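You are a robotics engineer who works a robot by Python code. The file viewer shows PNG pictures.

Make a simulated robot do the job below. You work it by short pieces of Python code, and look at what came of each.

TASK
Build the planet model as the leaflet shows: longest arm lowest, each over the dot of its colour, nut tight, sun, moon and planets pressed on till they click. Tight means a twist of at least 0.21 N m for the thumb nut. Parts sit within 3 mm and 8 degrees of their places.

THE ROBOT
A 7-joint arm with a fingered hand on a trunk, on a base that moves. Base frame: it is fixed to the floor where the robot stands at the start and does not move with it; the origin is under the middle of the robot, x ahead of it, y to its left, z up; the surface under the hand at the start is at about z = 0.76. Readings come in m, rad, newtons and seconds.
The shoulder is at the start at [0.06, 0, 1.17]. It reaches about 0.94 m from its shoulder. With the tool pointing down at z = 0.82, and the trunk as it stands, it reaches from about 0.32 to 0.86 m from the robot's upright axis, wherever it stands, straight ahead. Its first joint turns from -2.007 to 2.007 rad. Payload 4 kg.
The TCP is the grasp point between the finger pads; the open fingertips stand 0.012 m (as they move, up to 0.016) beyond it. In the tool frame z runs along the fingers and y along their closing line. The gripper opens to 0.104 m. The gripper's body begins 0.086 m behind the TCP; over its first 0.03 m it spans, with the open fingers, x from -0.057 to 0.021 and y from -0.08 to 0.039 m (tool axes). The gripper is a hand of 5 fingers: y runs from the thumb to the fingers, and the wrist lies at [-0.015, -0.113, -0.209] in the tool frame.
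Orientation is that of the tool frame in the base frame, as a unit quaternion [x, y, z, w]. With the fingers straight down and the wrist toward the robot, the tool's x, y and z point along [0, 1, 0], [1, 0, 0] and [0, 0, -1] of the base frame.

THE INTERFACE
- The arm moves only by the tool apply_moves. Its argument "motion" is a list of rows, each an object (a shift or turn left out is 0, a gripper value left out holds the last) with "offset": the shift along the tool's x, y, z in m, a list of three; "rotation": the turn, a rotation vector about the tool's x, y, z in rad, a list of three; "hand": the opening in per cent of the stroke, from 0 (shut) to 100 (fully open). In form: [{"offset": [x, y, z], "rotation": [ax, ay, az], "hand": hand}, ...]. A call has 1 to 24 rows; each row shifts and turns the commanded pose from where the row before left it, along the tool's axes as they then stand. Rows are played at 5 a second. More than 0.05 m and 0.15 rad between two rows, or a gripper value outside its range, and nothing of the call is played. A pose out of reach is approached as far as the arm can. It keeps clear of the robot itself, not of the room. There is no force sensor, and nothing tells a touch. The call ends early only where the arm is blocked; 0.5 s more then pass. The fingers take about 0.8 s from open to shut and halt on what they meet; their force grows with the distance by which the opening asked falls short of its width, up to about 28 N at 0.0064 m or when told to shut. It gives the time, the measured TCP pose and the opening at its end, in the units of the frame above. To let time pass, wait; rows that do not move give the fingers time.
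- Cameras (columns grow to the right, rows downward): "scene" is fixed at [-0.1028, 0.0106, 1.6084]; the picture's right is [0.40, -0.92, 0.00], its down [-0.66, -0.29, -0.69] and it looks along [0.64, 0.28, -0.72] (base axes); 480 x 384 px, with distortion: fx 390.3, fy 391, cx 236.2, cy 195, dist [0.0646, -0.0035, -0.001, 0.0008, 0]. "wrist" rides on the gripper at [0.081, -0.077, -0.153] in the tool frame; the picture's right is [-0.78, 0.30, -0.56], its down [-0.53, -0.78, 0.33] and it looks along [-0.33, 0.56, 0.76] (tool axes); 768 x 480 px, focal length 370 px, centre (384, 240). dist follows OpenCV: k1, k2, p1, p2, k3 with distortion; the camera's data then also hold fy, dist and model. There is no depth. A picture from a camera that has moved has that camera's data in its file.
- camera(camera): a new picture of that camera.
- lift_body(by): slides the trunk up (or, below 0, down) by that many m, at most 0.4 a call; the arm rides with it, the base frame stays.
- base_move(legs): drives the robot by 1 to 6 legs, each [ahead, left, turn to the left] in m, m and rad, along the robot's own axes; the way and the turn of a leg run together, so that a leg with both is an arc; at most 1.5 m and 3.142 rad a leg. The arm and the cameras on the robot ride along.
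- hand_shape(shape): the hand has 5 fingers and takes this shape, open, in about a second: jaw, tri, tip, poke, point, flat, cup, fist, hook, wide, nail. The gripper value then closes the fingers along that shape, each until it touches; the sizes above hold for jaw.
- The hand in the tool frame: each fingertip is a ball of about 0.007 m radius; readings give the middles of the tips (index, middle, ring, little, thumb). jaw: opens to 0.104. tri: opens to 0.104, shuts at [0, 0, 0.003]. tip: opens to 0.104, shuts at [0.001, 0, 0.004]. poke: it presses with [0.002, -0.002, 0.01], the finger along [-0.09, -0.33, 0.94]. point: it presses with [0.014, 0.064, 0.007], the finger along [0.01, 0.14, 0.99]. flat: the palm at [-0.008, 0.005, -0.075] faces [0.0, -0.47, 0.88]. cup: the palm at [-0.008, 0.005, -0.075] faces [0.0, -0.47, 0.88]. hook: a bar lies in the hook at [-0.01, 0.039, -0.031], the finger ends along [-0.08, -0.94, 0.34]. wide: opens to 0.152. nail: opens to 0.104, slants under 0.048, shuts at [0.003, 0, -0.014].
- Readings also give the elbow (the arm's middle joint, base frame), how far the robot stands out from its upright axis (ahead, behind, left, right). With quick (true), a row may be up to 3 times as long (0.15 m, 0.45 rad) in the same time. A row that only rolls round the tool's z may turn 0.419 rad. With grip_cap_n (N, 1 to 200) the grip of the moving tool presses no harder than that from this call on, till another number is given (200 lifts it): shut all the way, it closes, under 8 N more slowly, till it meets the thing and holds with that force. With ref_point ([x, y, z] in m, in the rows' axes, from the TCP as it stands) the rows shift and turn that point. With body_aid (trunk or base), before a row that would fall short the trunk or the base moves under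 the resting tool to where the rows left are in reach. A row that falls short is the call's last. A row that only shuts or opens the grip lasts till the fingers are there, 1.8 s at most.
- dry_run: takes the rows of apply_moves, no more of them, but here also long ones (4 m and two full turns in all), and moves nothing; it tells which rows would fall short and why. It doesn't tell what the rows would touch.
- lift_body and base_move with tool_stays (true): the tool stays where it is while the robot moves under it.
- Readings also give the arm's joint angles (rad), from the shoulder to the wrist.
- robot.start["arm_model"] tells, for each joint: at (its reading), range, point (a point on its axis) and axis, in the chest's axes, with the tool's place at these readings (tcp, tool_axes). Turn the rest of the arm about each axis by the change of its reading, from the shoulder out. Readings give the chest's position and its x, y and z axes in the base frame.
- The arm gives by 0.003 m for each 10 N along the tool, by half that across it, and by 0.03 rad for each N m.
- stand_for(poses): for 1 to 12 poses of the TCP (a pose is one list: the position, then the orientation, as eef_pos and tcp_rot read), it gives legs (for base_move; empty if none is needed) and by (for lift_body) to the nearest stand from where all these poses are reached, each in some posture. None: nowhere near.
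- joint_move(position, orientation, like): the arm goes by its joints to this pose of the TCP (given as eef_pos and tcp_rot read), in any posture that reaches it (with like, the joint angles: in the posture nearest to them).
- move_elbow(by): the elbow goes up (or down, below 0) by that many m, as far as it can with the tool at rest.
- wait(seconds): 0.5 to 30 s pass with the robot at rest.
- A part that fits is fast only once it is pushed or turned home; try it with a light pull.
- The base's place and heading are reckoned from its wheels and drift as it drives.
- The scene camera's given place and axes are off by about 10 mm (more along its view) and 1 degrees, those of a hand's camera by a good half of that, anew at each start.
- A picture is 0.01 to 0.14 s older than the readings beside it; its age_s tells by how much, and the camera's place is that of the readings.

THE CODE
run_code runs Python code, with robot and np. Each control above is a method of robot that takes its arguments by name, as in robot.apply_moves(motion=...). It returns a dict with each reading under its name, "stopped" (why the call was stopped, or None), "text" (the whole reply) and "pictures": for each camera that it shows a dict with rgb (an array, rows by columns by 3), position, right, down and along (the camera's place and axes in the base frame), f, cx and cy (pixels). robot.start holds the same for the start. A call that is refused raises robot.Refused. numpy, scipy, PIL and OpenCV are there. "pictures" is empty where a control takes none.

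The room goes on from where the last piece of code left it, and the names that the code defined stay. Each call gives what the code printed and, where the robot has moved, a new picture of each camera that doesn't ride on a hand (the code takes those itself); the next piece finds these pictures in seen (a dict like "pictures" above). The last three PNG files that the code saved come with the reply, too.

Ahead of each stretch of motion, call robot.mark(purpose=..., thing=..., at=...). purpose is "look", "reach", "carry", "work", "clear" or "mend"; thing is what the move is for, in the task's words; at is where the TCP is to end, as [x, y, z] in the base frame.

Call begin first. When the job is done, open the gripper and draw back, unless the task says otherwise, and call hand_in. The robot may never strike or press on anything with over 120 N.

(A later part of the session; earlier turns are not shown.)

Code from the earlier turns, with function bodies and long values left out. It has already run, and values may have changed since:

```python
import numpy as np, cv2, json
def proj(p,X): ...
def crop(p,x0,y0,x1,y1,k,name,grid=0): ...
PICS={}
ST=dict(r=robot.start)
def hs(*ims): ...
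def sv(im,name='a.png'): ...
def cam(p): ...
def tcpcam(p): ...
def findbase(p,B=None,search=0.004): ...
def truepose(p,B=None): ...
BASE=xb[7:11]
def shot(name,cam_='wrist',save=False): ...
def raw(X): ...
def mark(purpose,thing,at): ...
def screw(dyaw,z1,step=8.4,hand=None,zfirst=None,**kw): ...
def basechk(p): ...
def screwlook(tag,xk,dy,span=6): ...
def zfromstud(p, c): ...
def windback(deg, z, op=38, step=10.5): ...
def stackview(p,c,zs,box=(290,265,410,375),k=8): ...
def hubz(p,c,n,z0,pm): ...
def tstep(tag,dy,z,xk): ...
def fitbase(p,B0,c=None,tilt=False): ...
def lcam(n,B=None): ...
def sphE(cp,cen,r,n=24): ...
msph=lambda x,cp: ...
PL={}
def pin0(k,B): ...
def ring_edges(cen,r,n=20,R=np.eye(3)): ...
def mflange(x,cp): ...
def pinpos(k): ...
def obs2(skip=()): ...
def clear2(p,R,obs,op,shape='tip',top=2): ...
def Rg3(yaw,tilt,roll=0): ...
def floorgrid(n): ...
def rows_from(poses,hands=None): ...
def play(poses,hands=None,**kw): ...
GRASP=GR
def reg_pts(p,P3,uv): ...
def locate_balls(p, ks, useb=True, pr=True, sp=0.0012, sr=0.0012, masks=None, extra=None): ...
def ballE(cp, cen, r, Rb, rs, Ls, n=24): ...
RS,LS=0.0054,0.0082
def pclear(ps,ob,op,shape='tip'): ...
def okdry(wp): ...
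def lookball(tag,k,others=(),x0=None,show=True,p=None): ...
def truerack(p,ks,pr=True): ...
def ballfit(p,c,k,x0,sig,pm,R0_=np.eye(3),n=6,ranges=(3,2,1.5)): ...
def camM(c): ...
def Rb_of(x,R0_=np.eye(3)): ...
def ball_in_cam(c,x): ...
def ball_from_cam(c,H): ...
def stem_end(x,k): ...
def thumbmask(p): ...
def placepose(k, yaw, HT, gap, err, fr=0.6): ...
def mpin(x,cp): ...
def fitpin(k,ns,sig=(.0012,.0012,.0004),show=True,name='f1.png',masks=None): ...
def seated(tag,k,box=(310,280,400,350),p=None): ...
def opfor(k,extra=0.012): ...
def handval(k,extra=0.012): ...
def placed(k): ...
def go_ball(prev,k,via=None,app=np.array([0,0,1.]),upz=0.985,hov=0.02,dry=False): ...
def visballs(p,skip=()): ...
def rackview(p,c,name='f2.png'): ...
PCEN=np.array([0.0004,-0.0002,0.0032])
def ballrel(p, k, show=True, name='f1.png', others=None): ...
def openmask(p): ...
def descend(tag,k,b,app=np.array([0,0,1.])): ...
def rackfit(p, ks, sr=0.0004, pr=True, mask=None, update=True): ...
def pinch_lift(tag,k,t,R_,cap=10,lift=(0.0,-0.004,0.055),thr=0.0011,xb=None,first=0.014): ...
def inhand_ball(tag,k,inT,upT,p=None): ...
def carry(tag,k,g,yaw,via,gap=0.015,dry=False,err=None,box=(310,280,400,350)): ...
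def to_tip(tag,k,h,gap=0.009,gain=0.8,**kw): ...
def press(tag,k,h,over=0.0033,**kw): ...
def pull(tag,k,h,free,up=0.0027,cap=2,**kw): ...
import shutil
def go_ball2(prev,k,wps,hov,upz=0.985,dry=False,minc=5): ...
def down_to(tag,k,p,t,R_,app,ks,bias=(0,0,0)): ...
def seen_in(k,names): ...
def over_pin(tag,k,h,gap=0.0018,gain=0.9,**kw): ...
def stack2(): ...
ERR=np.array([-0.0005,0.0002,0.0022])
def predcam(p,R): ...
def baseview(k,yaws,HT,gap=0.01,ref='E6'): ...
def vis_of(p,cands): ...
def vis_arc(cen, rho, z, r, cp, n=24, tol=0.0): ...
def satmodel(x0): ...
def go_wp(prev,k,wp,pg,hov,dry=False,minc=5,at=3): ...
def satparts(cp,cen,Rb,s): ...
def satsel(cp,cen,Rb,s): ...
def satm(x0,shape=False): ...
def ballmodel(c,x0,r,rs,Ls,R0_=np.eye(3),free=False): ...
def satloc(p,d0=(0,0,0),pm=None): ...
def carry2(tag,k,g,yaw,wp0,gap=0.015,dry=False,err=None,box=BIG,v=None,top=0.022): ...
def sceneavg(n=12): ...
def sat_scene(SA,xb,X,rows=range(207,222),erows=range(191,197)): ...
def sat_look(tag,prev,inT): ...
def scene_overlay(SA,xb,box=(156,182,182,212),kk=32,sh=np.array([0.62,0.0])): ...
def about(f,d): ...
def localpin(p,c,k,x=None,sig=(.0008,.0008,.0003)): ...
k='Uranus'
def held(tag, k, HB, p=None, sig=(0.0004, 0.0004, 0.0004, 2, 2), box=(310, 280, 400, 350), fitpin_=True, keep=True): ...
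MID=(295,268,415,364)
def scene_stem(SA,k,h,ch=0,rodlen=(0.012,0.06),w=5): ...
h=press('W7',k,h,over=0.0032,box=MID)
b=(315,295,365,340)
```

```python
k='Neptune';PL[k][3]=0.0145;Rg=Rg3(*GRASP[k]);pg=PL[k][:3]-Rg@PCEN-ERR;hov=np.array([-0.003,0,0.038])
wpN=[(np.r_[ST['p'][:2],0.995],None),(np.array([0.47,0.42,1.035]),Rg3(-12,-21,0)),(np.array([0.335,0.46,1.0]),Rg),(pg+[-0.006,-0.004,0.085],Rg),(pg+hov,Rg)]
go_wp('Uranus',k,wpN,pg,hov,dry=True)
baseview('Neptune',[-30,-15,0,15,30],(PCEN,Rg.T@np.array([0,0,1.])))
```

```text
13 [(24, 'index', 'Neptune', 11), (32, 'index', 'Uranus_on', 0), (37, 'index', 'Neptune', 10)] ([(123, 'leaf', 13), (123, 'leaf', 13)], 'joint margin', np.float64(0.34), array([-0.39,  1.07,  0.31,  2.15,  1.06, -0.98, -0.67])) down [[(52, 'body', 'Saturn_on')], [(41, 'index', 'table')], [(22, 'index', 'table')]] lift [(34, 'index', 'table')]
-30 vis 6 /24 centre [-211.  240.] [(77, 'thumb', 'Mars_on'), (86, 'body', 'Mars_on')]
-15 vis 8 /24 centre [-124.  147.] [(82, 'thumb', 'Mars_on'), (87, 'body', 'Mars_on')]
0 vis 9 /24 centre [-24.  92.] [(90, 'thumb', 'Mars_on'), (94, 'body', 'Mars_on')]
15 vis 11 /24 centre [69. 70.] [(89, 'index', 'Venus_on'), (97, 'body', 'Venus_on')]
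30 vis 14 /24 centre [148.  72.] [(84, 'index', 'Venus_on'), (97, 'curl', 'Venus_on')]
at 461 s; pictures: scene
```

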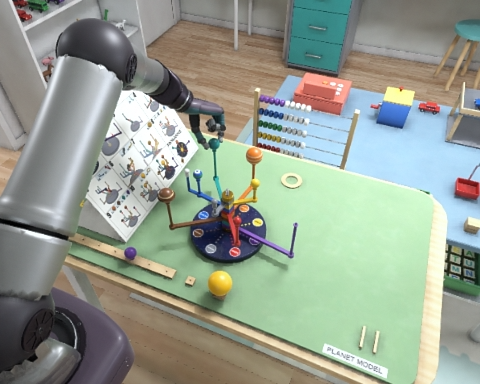

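```python
go_wp('Uranus',k,wpN,pg,hov)
P=shot('X0');ks=visballs(P);print(ks);c,t,R_=rackfit(P,ks,sr=0.0002,update=False);rackview(P,c);print((R_.T@(PL[k][:3]-t)*1e3).round(1))
```

```text
13 [(24, 'index', 'Neptune', 11), (32, 'index', 'Uranus_on', 0), (37, 'index', 'Neptune', 10)] ([(123, 'leaf', 13), (123, 'leaf', 13)], 'joint margin', np.float64(0.34), array([-0.39,  1.07,  0.31,  2.15,  1.06, -0.98, -0.67])) down [[(52, 'body', 'Saturn_on')], [(41, 'index', 'table')], [(22, 'index', 'table')]] lift [(34, 'index', 'table')]
t 462.7 pos [0.635  0.3997 0.9485] err mm [-0.5 -0.2  2.4] rot err deg [-0.15 -0.13 -0.19] w 0.0415 stop None q [-0.12  1.06  0.27  1.12  1.98 -1.02 -1.88]
t 465.9 pos [0.3191 0.4873 0.8386] err mm [-1.4 -1.3 -1.2] rot err deg [ 0.13 -0.2  -0.39] w 0.0393 stop None q [-0.42  0.92  0.3   2.22  1.14 -0.93 -0.71]
X0 cam-cmd mm [-0.8 -1.5  1.1] deg [ 0.1  -0.15 -0.27]
['Neptune', 'sun']
rackfit d [-0.1  0.1 -1.5  0.3  0.   0.4] radii {'Neptune': np.float64(14.54), 'sun': np.float64(27.53)} true-cmd [-0.9 -1.3 -0.4]
[13.9  3.  35.9]
at 466 s; pictures: scene, f2.png
```

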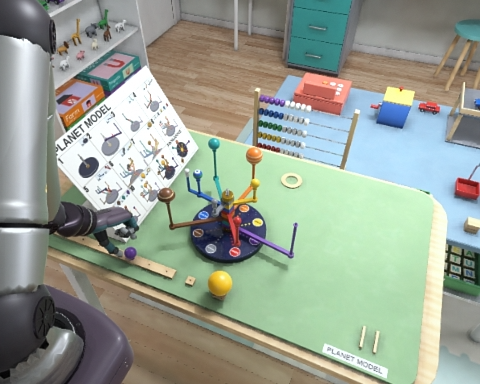

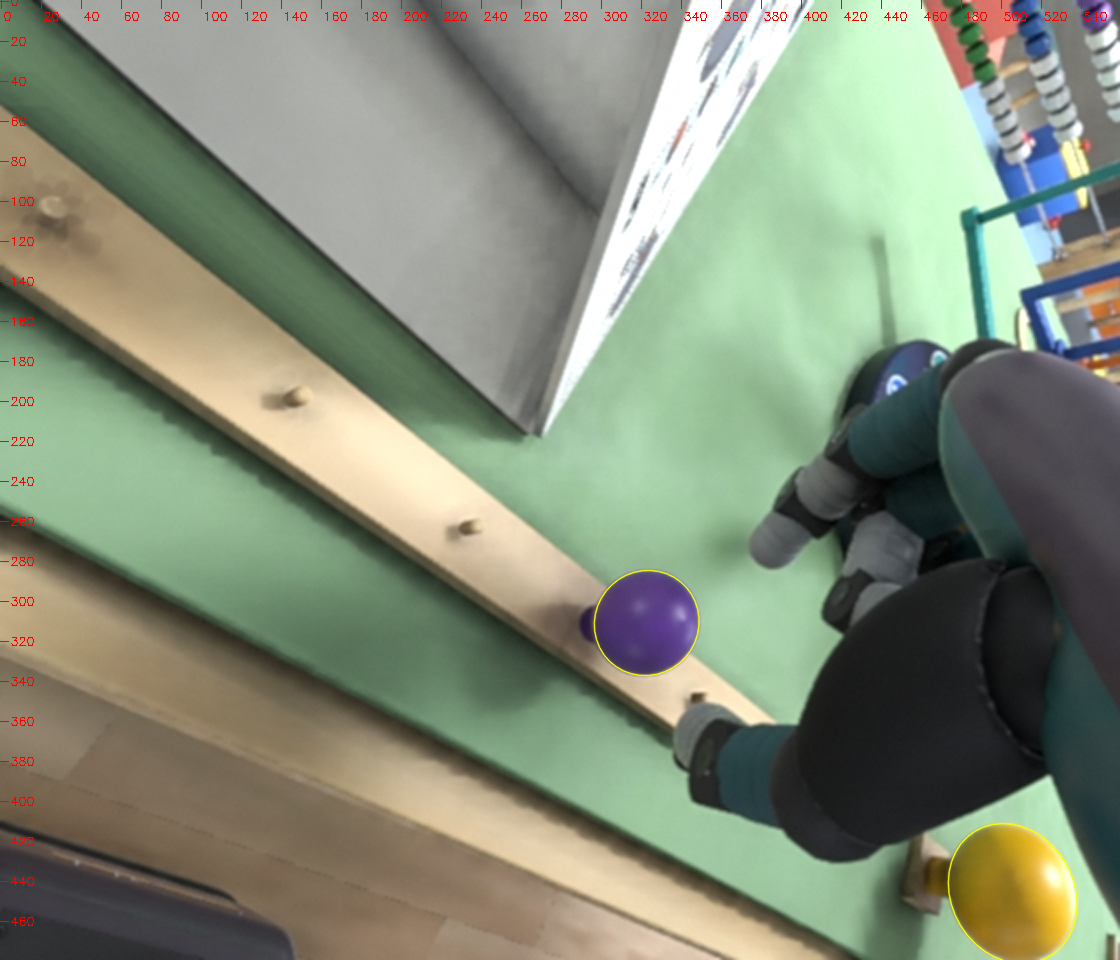

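```python
P2,c,t,R_=down_to('X1',k,P,t,R_,(0,0,1),ks,bias=(0.0005,0.001,0.0018))
```

```text
t 467.2 pos [0.3229 0.4881 0.8028] err mm [-0.4 -0.9  0.1] rot err deg [ 0.13 -0.2  -0.39] w 0.0393 stop None q [-0.43  1.05  0.27  2.16  1.07 -0.96 -0.64]
X1 cam-cmd mm [ 0.2 -0.4  2.2] deg [ 0.09 -0.16 -0.26]
rackfit d [-0.6 -1.  -1.9  0.4  0.2  0.8] radii {'Neptune': np.float64(14.56), 'sun': np.float64(27.86)} true-cmd [-0.4 -1.2  0.2]
ball in tool [ 0.9 -0.2  1.8]
at 467 s; pictures: scene, f2.png
```

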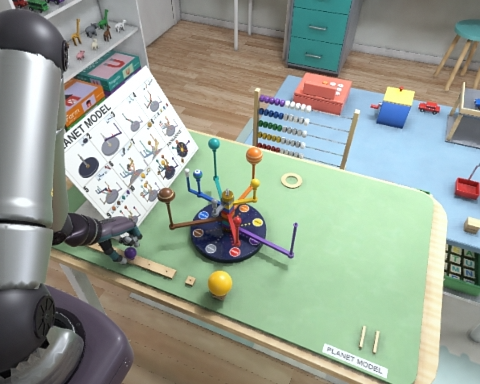

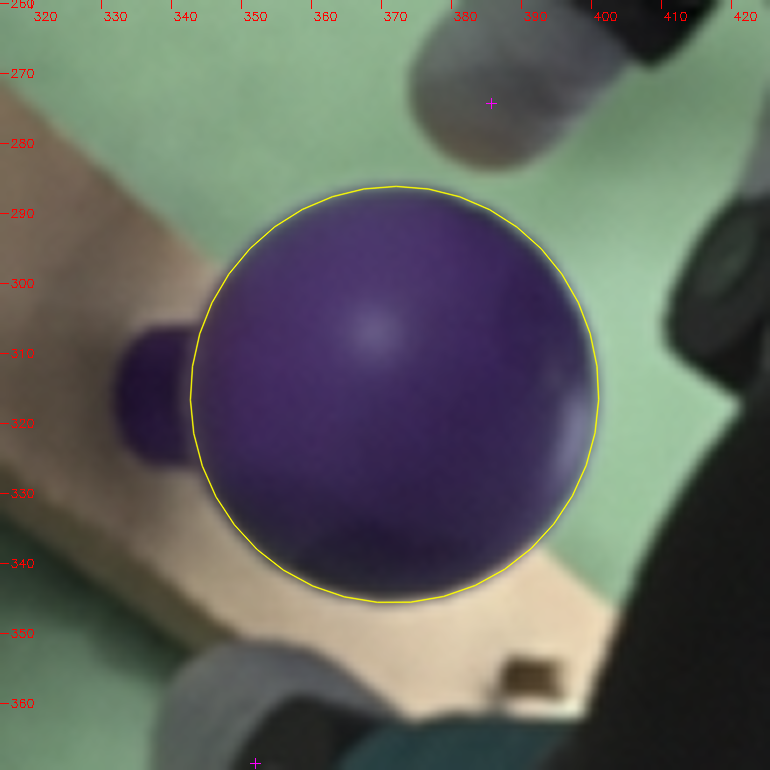

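```python
g=pinch_lift('X2',k,t,R_,cap=11,lift=(-0.003,-0.012,0.06),thr=0.0016)
```

```text
left to go (tool) [ 0.5  0.  -1.4]
t 468.9 pos [0.3233 0.4878 0.8029] err mm [ 0.  -1.2  0.2] rot err deg [ 0.21 -0.28 -0.37] w 0.0252 stop None q [-0.43  1.04  0.27  2.16  1.07 -0.95 -0.64]
[0.0005, 0.0185, 0.004] [0.0002, -0.0206, 0.0027]
t 470.3 pos [0.3193 0.4781 0.8645] err mm [-0.9  1.   1.8] rot err deg [ 0.21 -0.28 -0.37] w 0.0252 stop None q [-0.4   0.83  0.3   2.27  1.17 -0.89 -0.75]
X2 cam-cmd mm [ 1.  -0.3  0.7] deg [ 0.18 -0.22 -0.2 ]
scores [39, 39, 39, 39, 39]
fit [0.3207 0.4768 0.8617 0.4775 0.4582] sd [0.0002 0.0002 0.0002 0.4779 0.4559] med 0.22 57
in tool [ 0.9 -0.2  1.8] -> [ 0.6 -0.5  1.6] tilt [0.5 0.5] [0.0005, 0.0185, 0.004] [0.0002, -0.0206, 0.0027]
at 470 s; pictures: scene, f1.png
```

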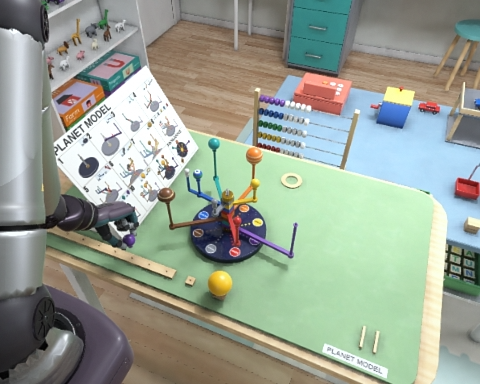

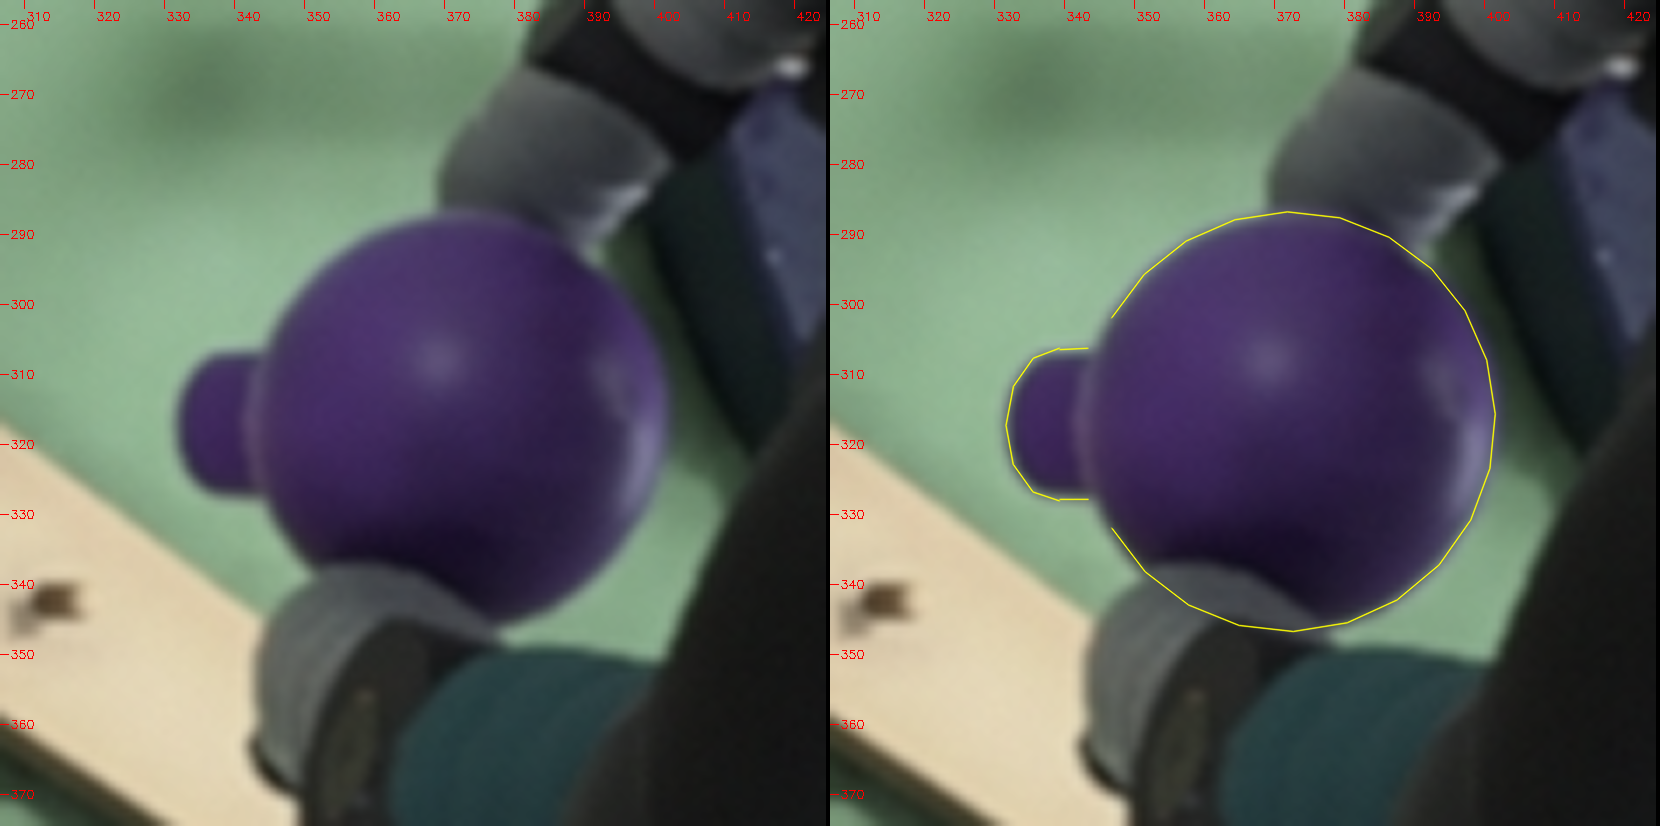

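```python
wp0=[((0.315,0.40,0.955),None),((0.36,0.22,1.0),'P')]
for yaw in (10,25): ps=carry2('X4',k,g,yaw,wp0,gap=0.017,dry=True)
```

```text
12 [(36, 'index', 'Saturn_on', 2), (37, 'curl', 'Saturn_on', 1), (38, 'curl', 'Saturn_on', 0)] ([(168, 'leaf', 0), (183, 'Mars_on', 11)], 'joint margin', np.float64(0.17), array([ 0.8 ,  0.69,  0.36,  1.89, -0.08, -0.1 , -0.81])) ball (47, 'Mars_on', 7) own rod 43 open at pin [(91, 'index', 'Venus_on'), (97, 'body', 'Venus_on')]
12 [(36, 'index', 'Saturn_on', 2), (37, 'curl', 'Saturn_on', 1), (38, 'curl', 'Saturn_on', 0)] ([(168, 'leaf', 0), (195, 'Saturn_on', 0)], 'joint margin', np.float64(0.16), array([ 1.14,  0.82,  0.73,  1.84, -0.55,  0.05, -0.77])) ball (48, 'Mars_on', 7) own rod 43 open at pin [(85, 'index', 'Venus_on'), (98, 'index', 'Venus_rod')]
at 470 s; pictures: scene
```

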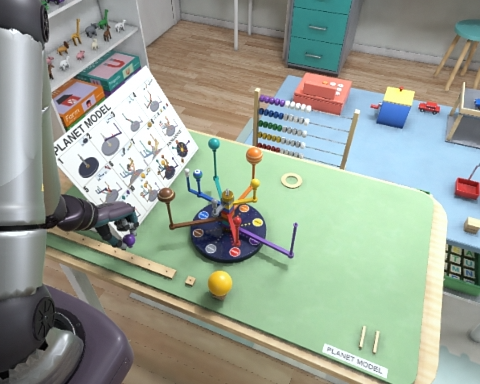

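```python
for yaw in (-25,-12,0): ps=carry2('X4',k,g,yaw,wp0,gap=0.017,dry=True)
```

```text
12 [(36, 'index', 'Saturn_on', 2), (37, 'curl', 'Saturn_on', 1), (38, 'curl', 'Saturn_on', 0)] ([(160, 'Mars_on', 11), (160, 'Mars_on', 11)], 'joint margin', np.float64(0.21), array([ 0.25,  0.68, -0.1 ,  1.84,  1.5 , -0.29, -1.59])) ball (47, 'Mars_on', 7) own rod 43 open at pin [(78, 'thumb', 'Mars_on'), (84, 'body', 'Mars_on')]
12 [(36, 'index', 'Saturn_on', 2), (37, 'curl', 'Saturn_on', 1), (38, 'curl', 'Saturn_on', 0)] ([(166, 'Mars_on', 11), (166, 'Mars_on', 11)], 'joint margin', np.float64(0.19), array([ 0.34,  0.66, -0.07,  1.88,  0.87, -0.17, -1.21])) ball (47, 'Mars_on', 7) own rod 43 open at pin [(84, 'thumb', 'Mars_on'), (87, 'body', 'Mars_on')]
12 [(36, 'index', 'Saturn_on', 2), (37, 'curl', 'Saturn_on', 1), (38, 'curl', 'Saturn_on', 0)] ([(168, 'leaf', 0), (175, 'Mars_on', 11)], 'joint margin', np.float64(0.18), array([ 0.58,  0.66,  0.15,  1.9 ,  0.32, -0.14, -0.95])) ball (47, 'Mars_on', 7) own rod 43 open at pin [(90, 'thumb', 'Mars_on'), (93, 'body', 'Mars_on')]
at 470 s; pictures: scene
```

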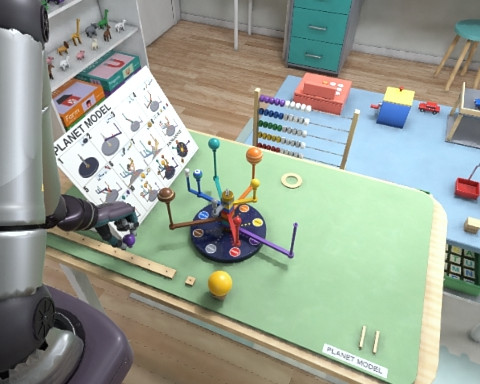

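```python
_truepose0=truepose if '_truepose0' not in globals() else _truepose0
def truepose(p,B=None):
    if len(findbase(p,B))>=2: return _truepose0(p,B)
    tp,tR=tcpcam(p);print('  base not seen; cam-cmd',((tp-p['cp'])*1e3).round(1));return cam(p),tp,tR
h=carry2('X4',k,g,-10,wp0,gap=0.017,box=MID);print(h['err']*1e3)
SA=sceneavg(10);u=proj(SA,h['x'][:3]).astype(int);b=(u[0]-16,u[1]-12,u[0]+14,u[1]+40)
im=np.clip((SA['rgb'][b[1]:b[3],b[0]:b[2]]/255)**0.8*255,0,255).astype(np.uint8);sv(cv2.resize(im,None,fx=16,fy=16,interpolation=cv2.INTER_CUBIC),'f2.png');scene_stem(SA,k,h,ch=1)
```

```text
12 [(36, 'index', 'Saturn_on', 2), (37, 'curl', 'Saturn_on', 1), (38, 'curl', 'Saturn_on', 0)] ([(168, 'Mars_on', 11), (168, 'Mars_on', 11)], 'joint margin', np.float64(0.19), array([ 0.38,  0.66, -0.03,  1.89,  0.77, -0.16, -1.15])) ball (47, 'Mars_on', 7) own rod 43 open at pin [(85, 'thumb', 'Mars_on'), (88, 'body', 'Mars_on')]
t 473.5 pos [0.4677 0.116  0.9614] err mm [-2.8 -1.9  2.6] rot err deg [ 0.08 -0.2  -0.04] w 0.0252 stop None q [ 0.41  0.64 -0.    1.9   0.77 -0.17 -1.17]
X4 cam-cmd mm [-2.2  0.4  2.4] deg [ 0.13 -0.05  0.02]
locate n 2 d mm/mrad [-0.5  -1.01  0.26 -0.28  0.13  0.03] rms 0.02
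  true-cmd mm [-2.7 -0.7  2.7] true [0.4678 0.1172 0.9615]
  ball in tool [ 0.9 -0.5  1.8] tilt [ 0.3 -0.4] size pull -0.0 pin local [ 0.7  0.3 -0. ] stem end - flange [-2.6 -0.8 17.2] along/cross -0.1 -2.8 [0.0005, 0.0185, 0.004] [0.0012, -0.0204, 0.0032]
[-2.7001 -0.6744  2.6808]
rod shift px 2.28 +- 0.04 flange row 225.0 stem end row 220.8 right [ 0.18 -0.98  0.  ] wrist says 0.3
  row 218 mm 4.51 width 2.7
  row 219 mm -7.44 width 7.3
  row 220 mm -5.57 width 9.5
  row 221 mm -3.82 width 16.3
  row 222 mm -2.99 width 15.6
  row 223 mm -3.31 width 13.3
  row 224 mm -0.77 width 10.0
  row 225 mm -0.12 width 9.3
  row 226 mm 0.57 width 7.6
at 474 s; pictures: scene, f1.png, f2.png
```

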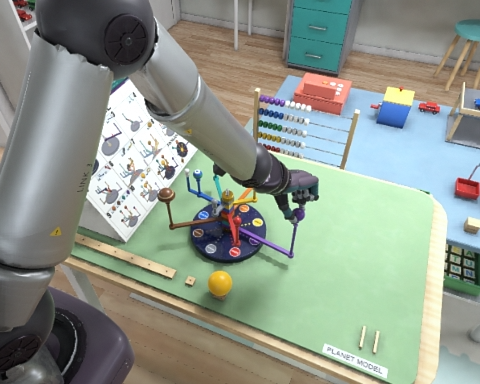

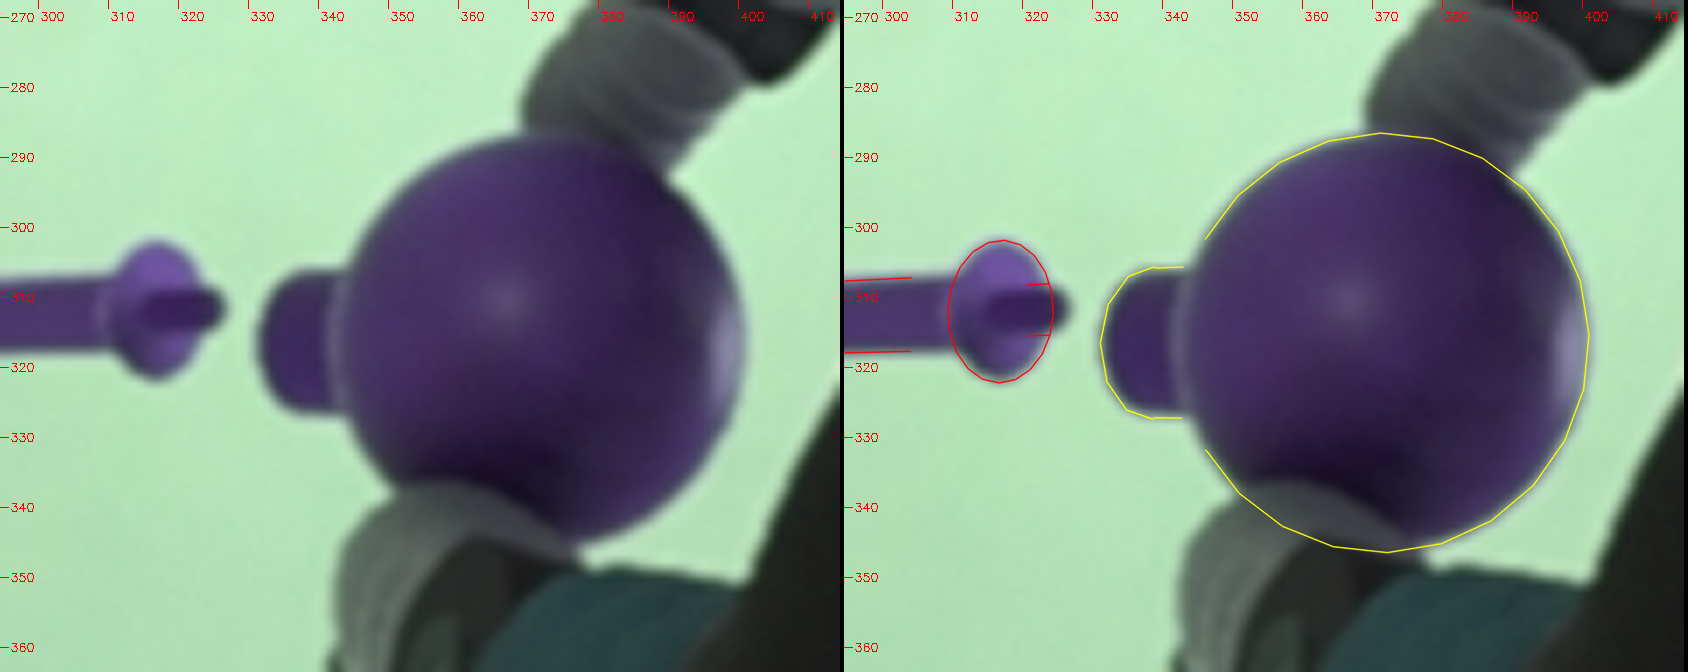

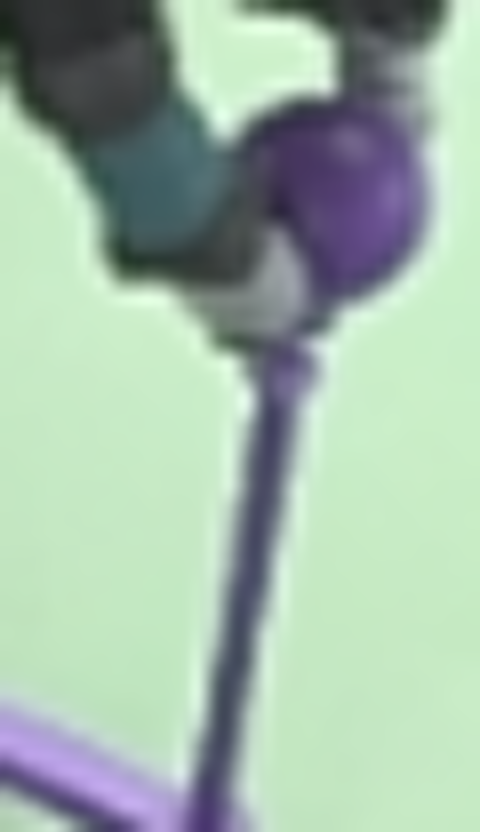

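```python
def scene_edge(SA,k,h,ch=1,rodlen=(0.012,0.06),w=5,side=1):
    I=SA['rgb'][:,:,ch];X=pinpos(k);A=proj(SA,np.array([X-[0,0,rodlen[1]],X-[0,0,rodlen[0]],X,X+[0,0,0.03]]));sl=(A[0,0]-A[3,0])/(A[0,1]-A[3,1]);ax=lambda y:A[2,0]+sl*(y-A[2,1])
    def cen(y,s):
        x0=int(round(ax(y)+s));seg=I[y,x0-w:x0+w+1];bg=np.linspace(seg[0],seg[-1],2*w+1);d=np.clip(bg-seg,0,None);d2=np.minimum(d,0.8*d.max());return x0-w+(d2*np.arange(2*w+1)).sum()/d2.sum()-ax(y)
    s0=1.0
    for _ in range(2): s0=np.median([cen(y,s0) for y in range(int(A[1,1])+1,int(A[0,1]))])
    cb=h['x'][:3]-(h['X']-X)*[1,1,0];O=proj(SA,np.vstack(sphE(SA['position'],cb,PL[k][3],72)))+[s0,0];i=O[:,0].argmax();mm=np.linalg.norm(cb-SA['position'])/SA['f']*1e3;out=[]
    for y in range(int(round(O[i,1]))-2,int(round(O[i,1]))+4):
        xe=int(round(O[i,0]));seg=I[y,xe-3:xe+6];bg=seg[-2:].mean();j=int(np.argmin(seg[:4]));fg=seg[j];out.append(xe-3+j+0.5+np.clip((bg-seg[j+1:])/(bg-fg),0,1).sum())
    pl=np.polyfit(np.arange(6),out,2);em=np.polyval(pl,np.linspace(0,5,30)).max()
    v=X-SA['position'];rt=np.array([v[1],-v[0],0]);rt/=np.linalg.norm(rt)
    print('shift',round(s0,2),'edge',np.round(out,2),'model',O[i].round(2),'scene - wrist mm',round((em-O[i,0])*mm,2),'wrist stem offset to the right',round(float(h['off']@rt)*1e3,1))
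scene_edge(SA,k,h)
h=to_tip('X5',k,h,gap=0.0095,gain=0.55,box=MID);print(h['err']*1e3);SA=sceneavg(10);scene_edge(SA,k,h)
```

```text
shift 2.29 edge [303.87 303.96 304.05 304.09 303.93 303.59] model [303.74 214.37] scene - wrist mm 0.77 wrist stem offset to the right 0.3
t 474.3 pos [0.471  0.1155 0.9534] err mm [-0.9 -2.9  2.3] rot err deg [ 0.08 -0.2  -0.04] w 0.0252 stop None q [ 0.43  0.66  0.02  1.89  0.75 -0.19 -1.15]
X5 cam-cmd mm [-2.2 -0.3  1. ] deg [ 0.1  -0.06  0.02]
locate n 2 d mm/mrad [ 0.89 -0.4   0.52 -0.17 -0.22  0.32] rms 0.04
  true-cmd mm [-1.2 -0.7  1.5] true [0.4707 0.1176 0.9527]
  ball in tool [ 0.9 -0.5  1.8] tilt [-0.1 -0.6] size pull -0.0 pin local [0.6 0.2 0. ] stem end - flange [ 0.5 -0.5  8.3] along/cross 0.7 0.3 [0.0005, 0.0185, 0.004] [0.0012, -0.0204, 0.0032]
[-1.2476 -0.7365  1.5488]
shift 2.29 edge [303.77 303.71 303.77 303.83 303.7  303.25] model [303.46 216.  ] scene - wrist mm 0.86 wrist stem offset to the right 0.6
at 474 s; pictures: scene, f1.png
```

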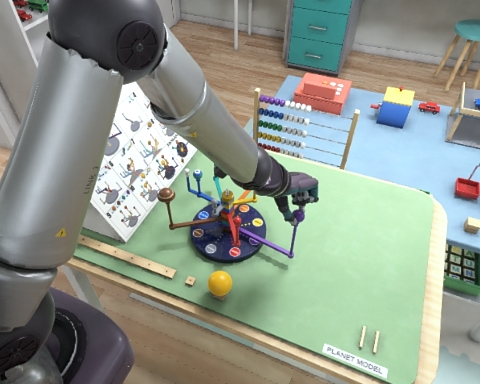

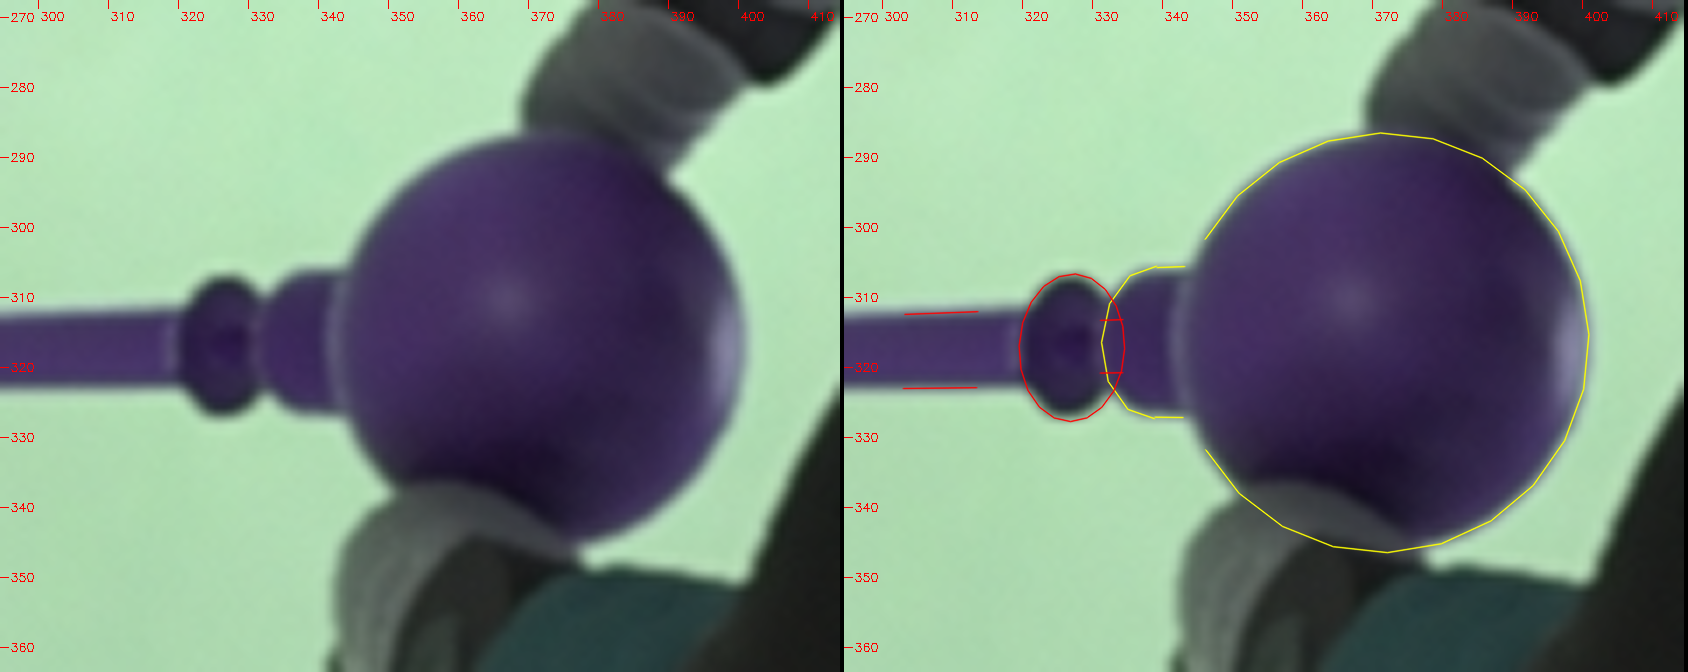

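```python
SA=sceneavg(16);I=SA['rgb'][:,:,1];X=pinpos(k);A=proj(SA,np.array([X-[0,0,0.1],X,X+[0,0,0.03]]));sl=(A[0,0]-A[2,0])/(A[0,1]-A[2,1]);ys=np.arange(229,251);cx=[];le=[];re=[]
for y in ys:
    x0=int(round(A[1,0]+sl*(y-A[1,1])+2.3));seg=I[y,x0-5:x0+6];bg=np.linspace(seg[0],seg[-1],11);d=np.clip(bg-seg,0,None);cx.append(x0-5+(d*np.arange(11)).sum()/d.sum())
pl=np.polyfit(ys,cx,1);print('slope',pl[0],'model',sl,'res',np.std(cx-np.polyval(pl,ys)))
cb=proj(SA,h['x'][:3]);print('axis at ball row',np.polyval(pl,cb[1]),'model axis + 2.29',A[1,0]+sl*(cb[1]-A[1,1])+2.29)
print(I[236,288:300].round());print(I[215:218,298:308].round());print(I[224:227,290:302].round())
O=proj(SA,np.vstack(sphE(SA['position'],np.r_[X[:2],h['x'][2]],PL[k][3],72)));print('radius px',O[:,0].max()-proj(SA,np.r_[X[:2],h['x'][2]])[0])
```

```text
slope -0.1669040441976769 model -0.16199706629533955 res 0.03313175432262101
axis at ball row 296.6795546730046 model axis + 2.29 296.5819530861006
[227. 227. 226. 224. 144.  64.  78. 194. 228. 229. 228. 229.]
[[ 43.  46.  52.  65.  85.  79. 135. 229. 239. 239.]
 [ 46.  48.  54.  64.  80.  75. 135. 230. 239. 238.]
 [ 49.  49.  53.  60.  67.  71. 143. 233. 238. 237.]]
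[[230. 107.  96. 103. 108. 108.  77.  78. 199. 239. 236. 234.]
 [236. 165. 119. 104.  61.  70.  75.  97. 218. 236. 234. 233.]
 [235. 234. 231. 209.  74.  69.  88. 167. 234. 235. 234. 233.]]
radius px 6.651905308391406
at 474 s; pictures: none, as the robot has not moved
```

```python
mark('work',k,pinpos(k)+[0,0,PL[k][3]+LS+0.003])
p0=ST['p'].copy();d=np.array([-0.0007,0.0011,0])
play([(p0+d+[0,0,-z],ST['R']) for z in (0.0001,0.0012,0.0035,0.006)])
h=held('X6',k,h['HB'],box=MID);print(h['err']*1e3);SA=sceneavg(10);scene_edge(SA,k,h)
```

```text
t 475.7 pos [0.4704 0.118  0.9464] err mm [-0.9 -1.5  1.3] rot err deg [ 0.08 -0.2  -0.04] w 0.0252 stop None q [ 0.44  0.68  0.04  1.89  0.74 -0.21 -1.14]
X6 cam-cmd mm [-0.2 -2.   2.4] deg [ 0.06 -0.18 -0.04]
  base not seen; cam-cmd [-0.2 -2.   2.4]
  ball in tool [ 0.9 -0.5  1.8] tilt [0.1 0.1] size pull -0.1 pin local [0.5 0.2 0. ] stem end - flange [ 0.6 -0.6  3.2] along/cross 0.8 0.4 [0.0005, 0.0185, 0.004] [0.0016, -0.021, 0.0026]
[-0.2364 -1.9997  2.4165]
shift 2.3 edge [302.61 302.93 303.02 303.04 302.84 302.37] model [303.31 217.39] scene - wrist mm -0.53 wrist stem offset to the right 0.7
at 476 s; pictures: scene, f1.png
```

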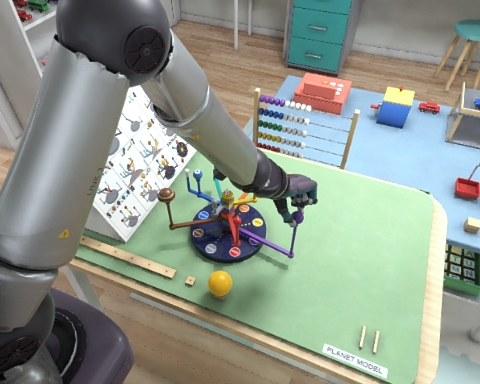

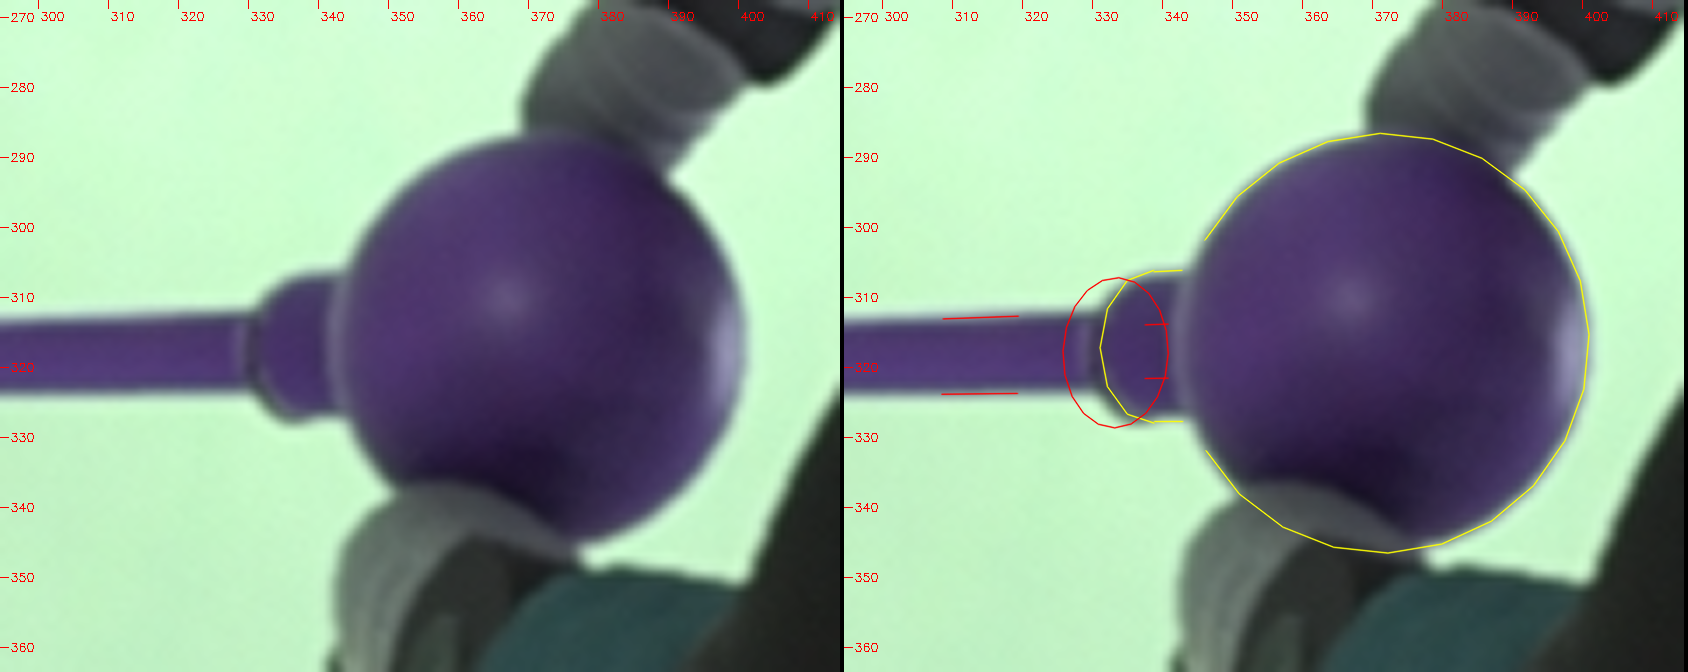

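```python
h['off']=np.array([0.0003,0,0.0013])
h=press('X7',k,h,over=0.0032,box=MID);print(h['err']*1e3)
b=(315,295,365,340);sv(hs(*[np.array(crop(PICS[n],*b,11,None,10)) for n in ('X6','X7')]),'f2.png')
```

```text
t 476.5 pos [0.4709 0.118  0.9442] err mm [-0.2 -1.5  3.6] rot err deg [-0.08 -0.19 -0.04] w 0.0251 stop None q [ 0.44  0.69  0.04  1.89  0.73 -0.22 -1.14]
X7 cam-cmd mm [-0.  -2.3  3. ] deg [-0.02 -0.29  0.  ]
locate n 2 d mm/mrad [-0.62  1.65  0.76  0.31  0.13  0.49] rms 0.05
  true-cmd mm [-0.6 -0.6  3.7] true [0.4705 0.1189 0.9443]
  ball in tool [ 0.6 -0.4  1.6] tilt [-0.8 -0.3] size pull -0.3 pin local [0.9 0.3 0. ] stem end - flange [0.  0.1 0.3] along/cross -0.1 0.0 [0.0005, 0.0185, 0.004] [0.001, -0.0193, 0.0035]
[-0.6121 -0.599   3.6838]
at 476 s; pictures: scene, f1.png, f2.png
```

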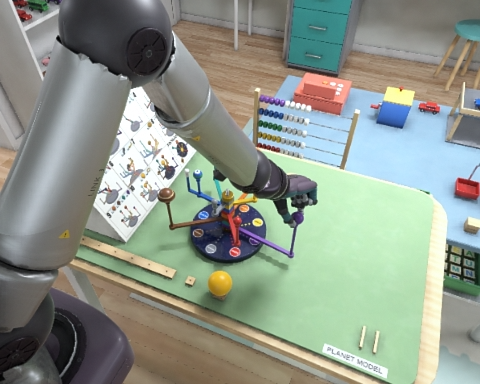

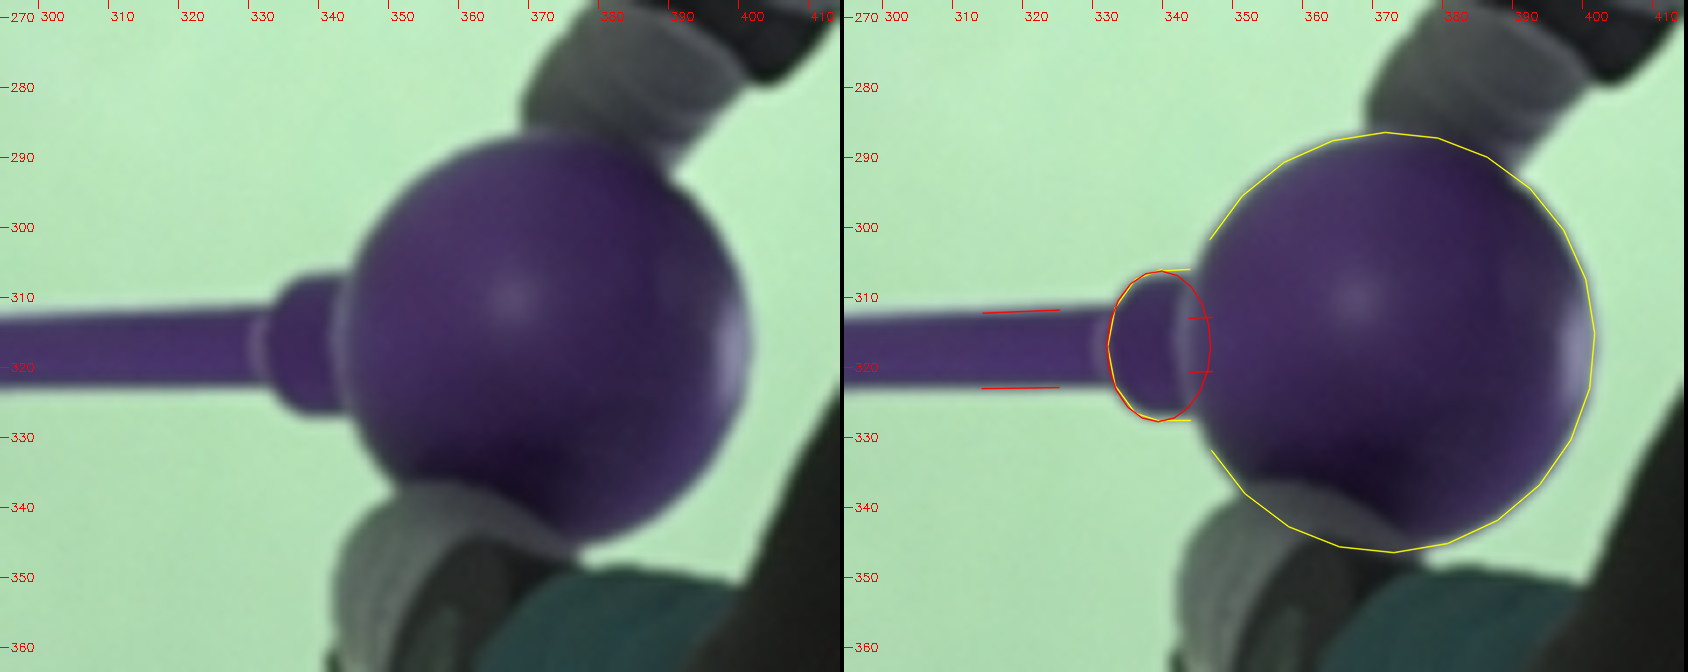

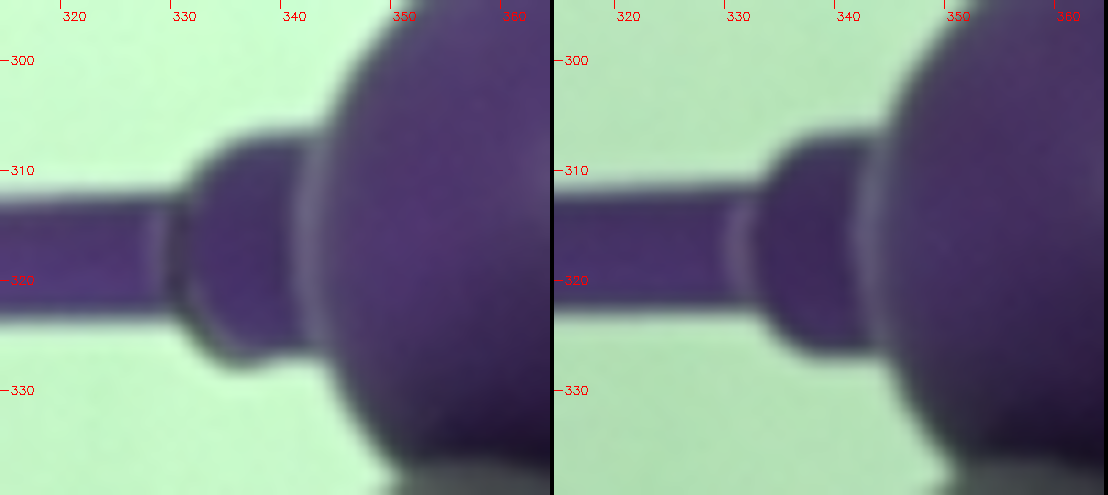

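```python
xs=pull('X8',k,h,0.001,up=0.0038,box=MID)
b=(315,295,365,340);sv(hs(*[np.array(crop(PICS[n],*b,11,None,10)) for n in ('X6','X7','X8')]),'f2.png')
```

```text
t 477.6 pos [0.4711 0.1198 0.9478] err mm [0.  0.3 0.7] rot err deg [ 0.25 -0.23 -0.11] w 0.0276 stop None q [ 0.43  0.67  0.03  1.89  0.74 -0.2  -1.14]
X8 cam-cmd mm [-0.3 -0.9  1.2] deg [ 0.12 -0.12  0.02]
locate n 2 d mm/mrad [-0.26  0.63  0.33  0.14  0.06  0.26] rms 0.03
  true-cmd mm [-0.5 -0.2  1.5] true [0.4705 0.1193 0.9486]
  gap mm 0.9 ball in tool [ 0.8 -0.8  5.4] [0.0001, 0.0205, 0.0044] [0.002, -0.0214, 0.0032]
at 478 s; pictures: scene, f1.png, f2.png
```

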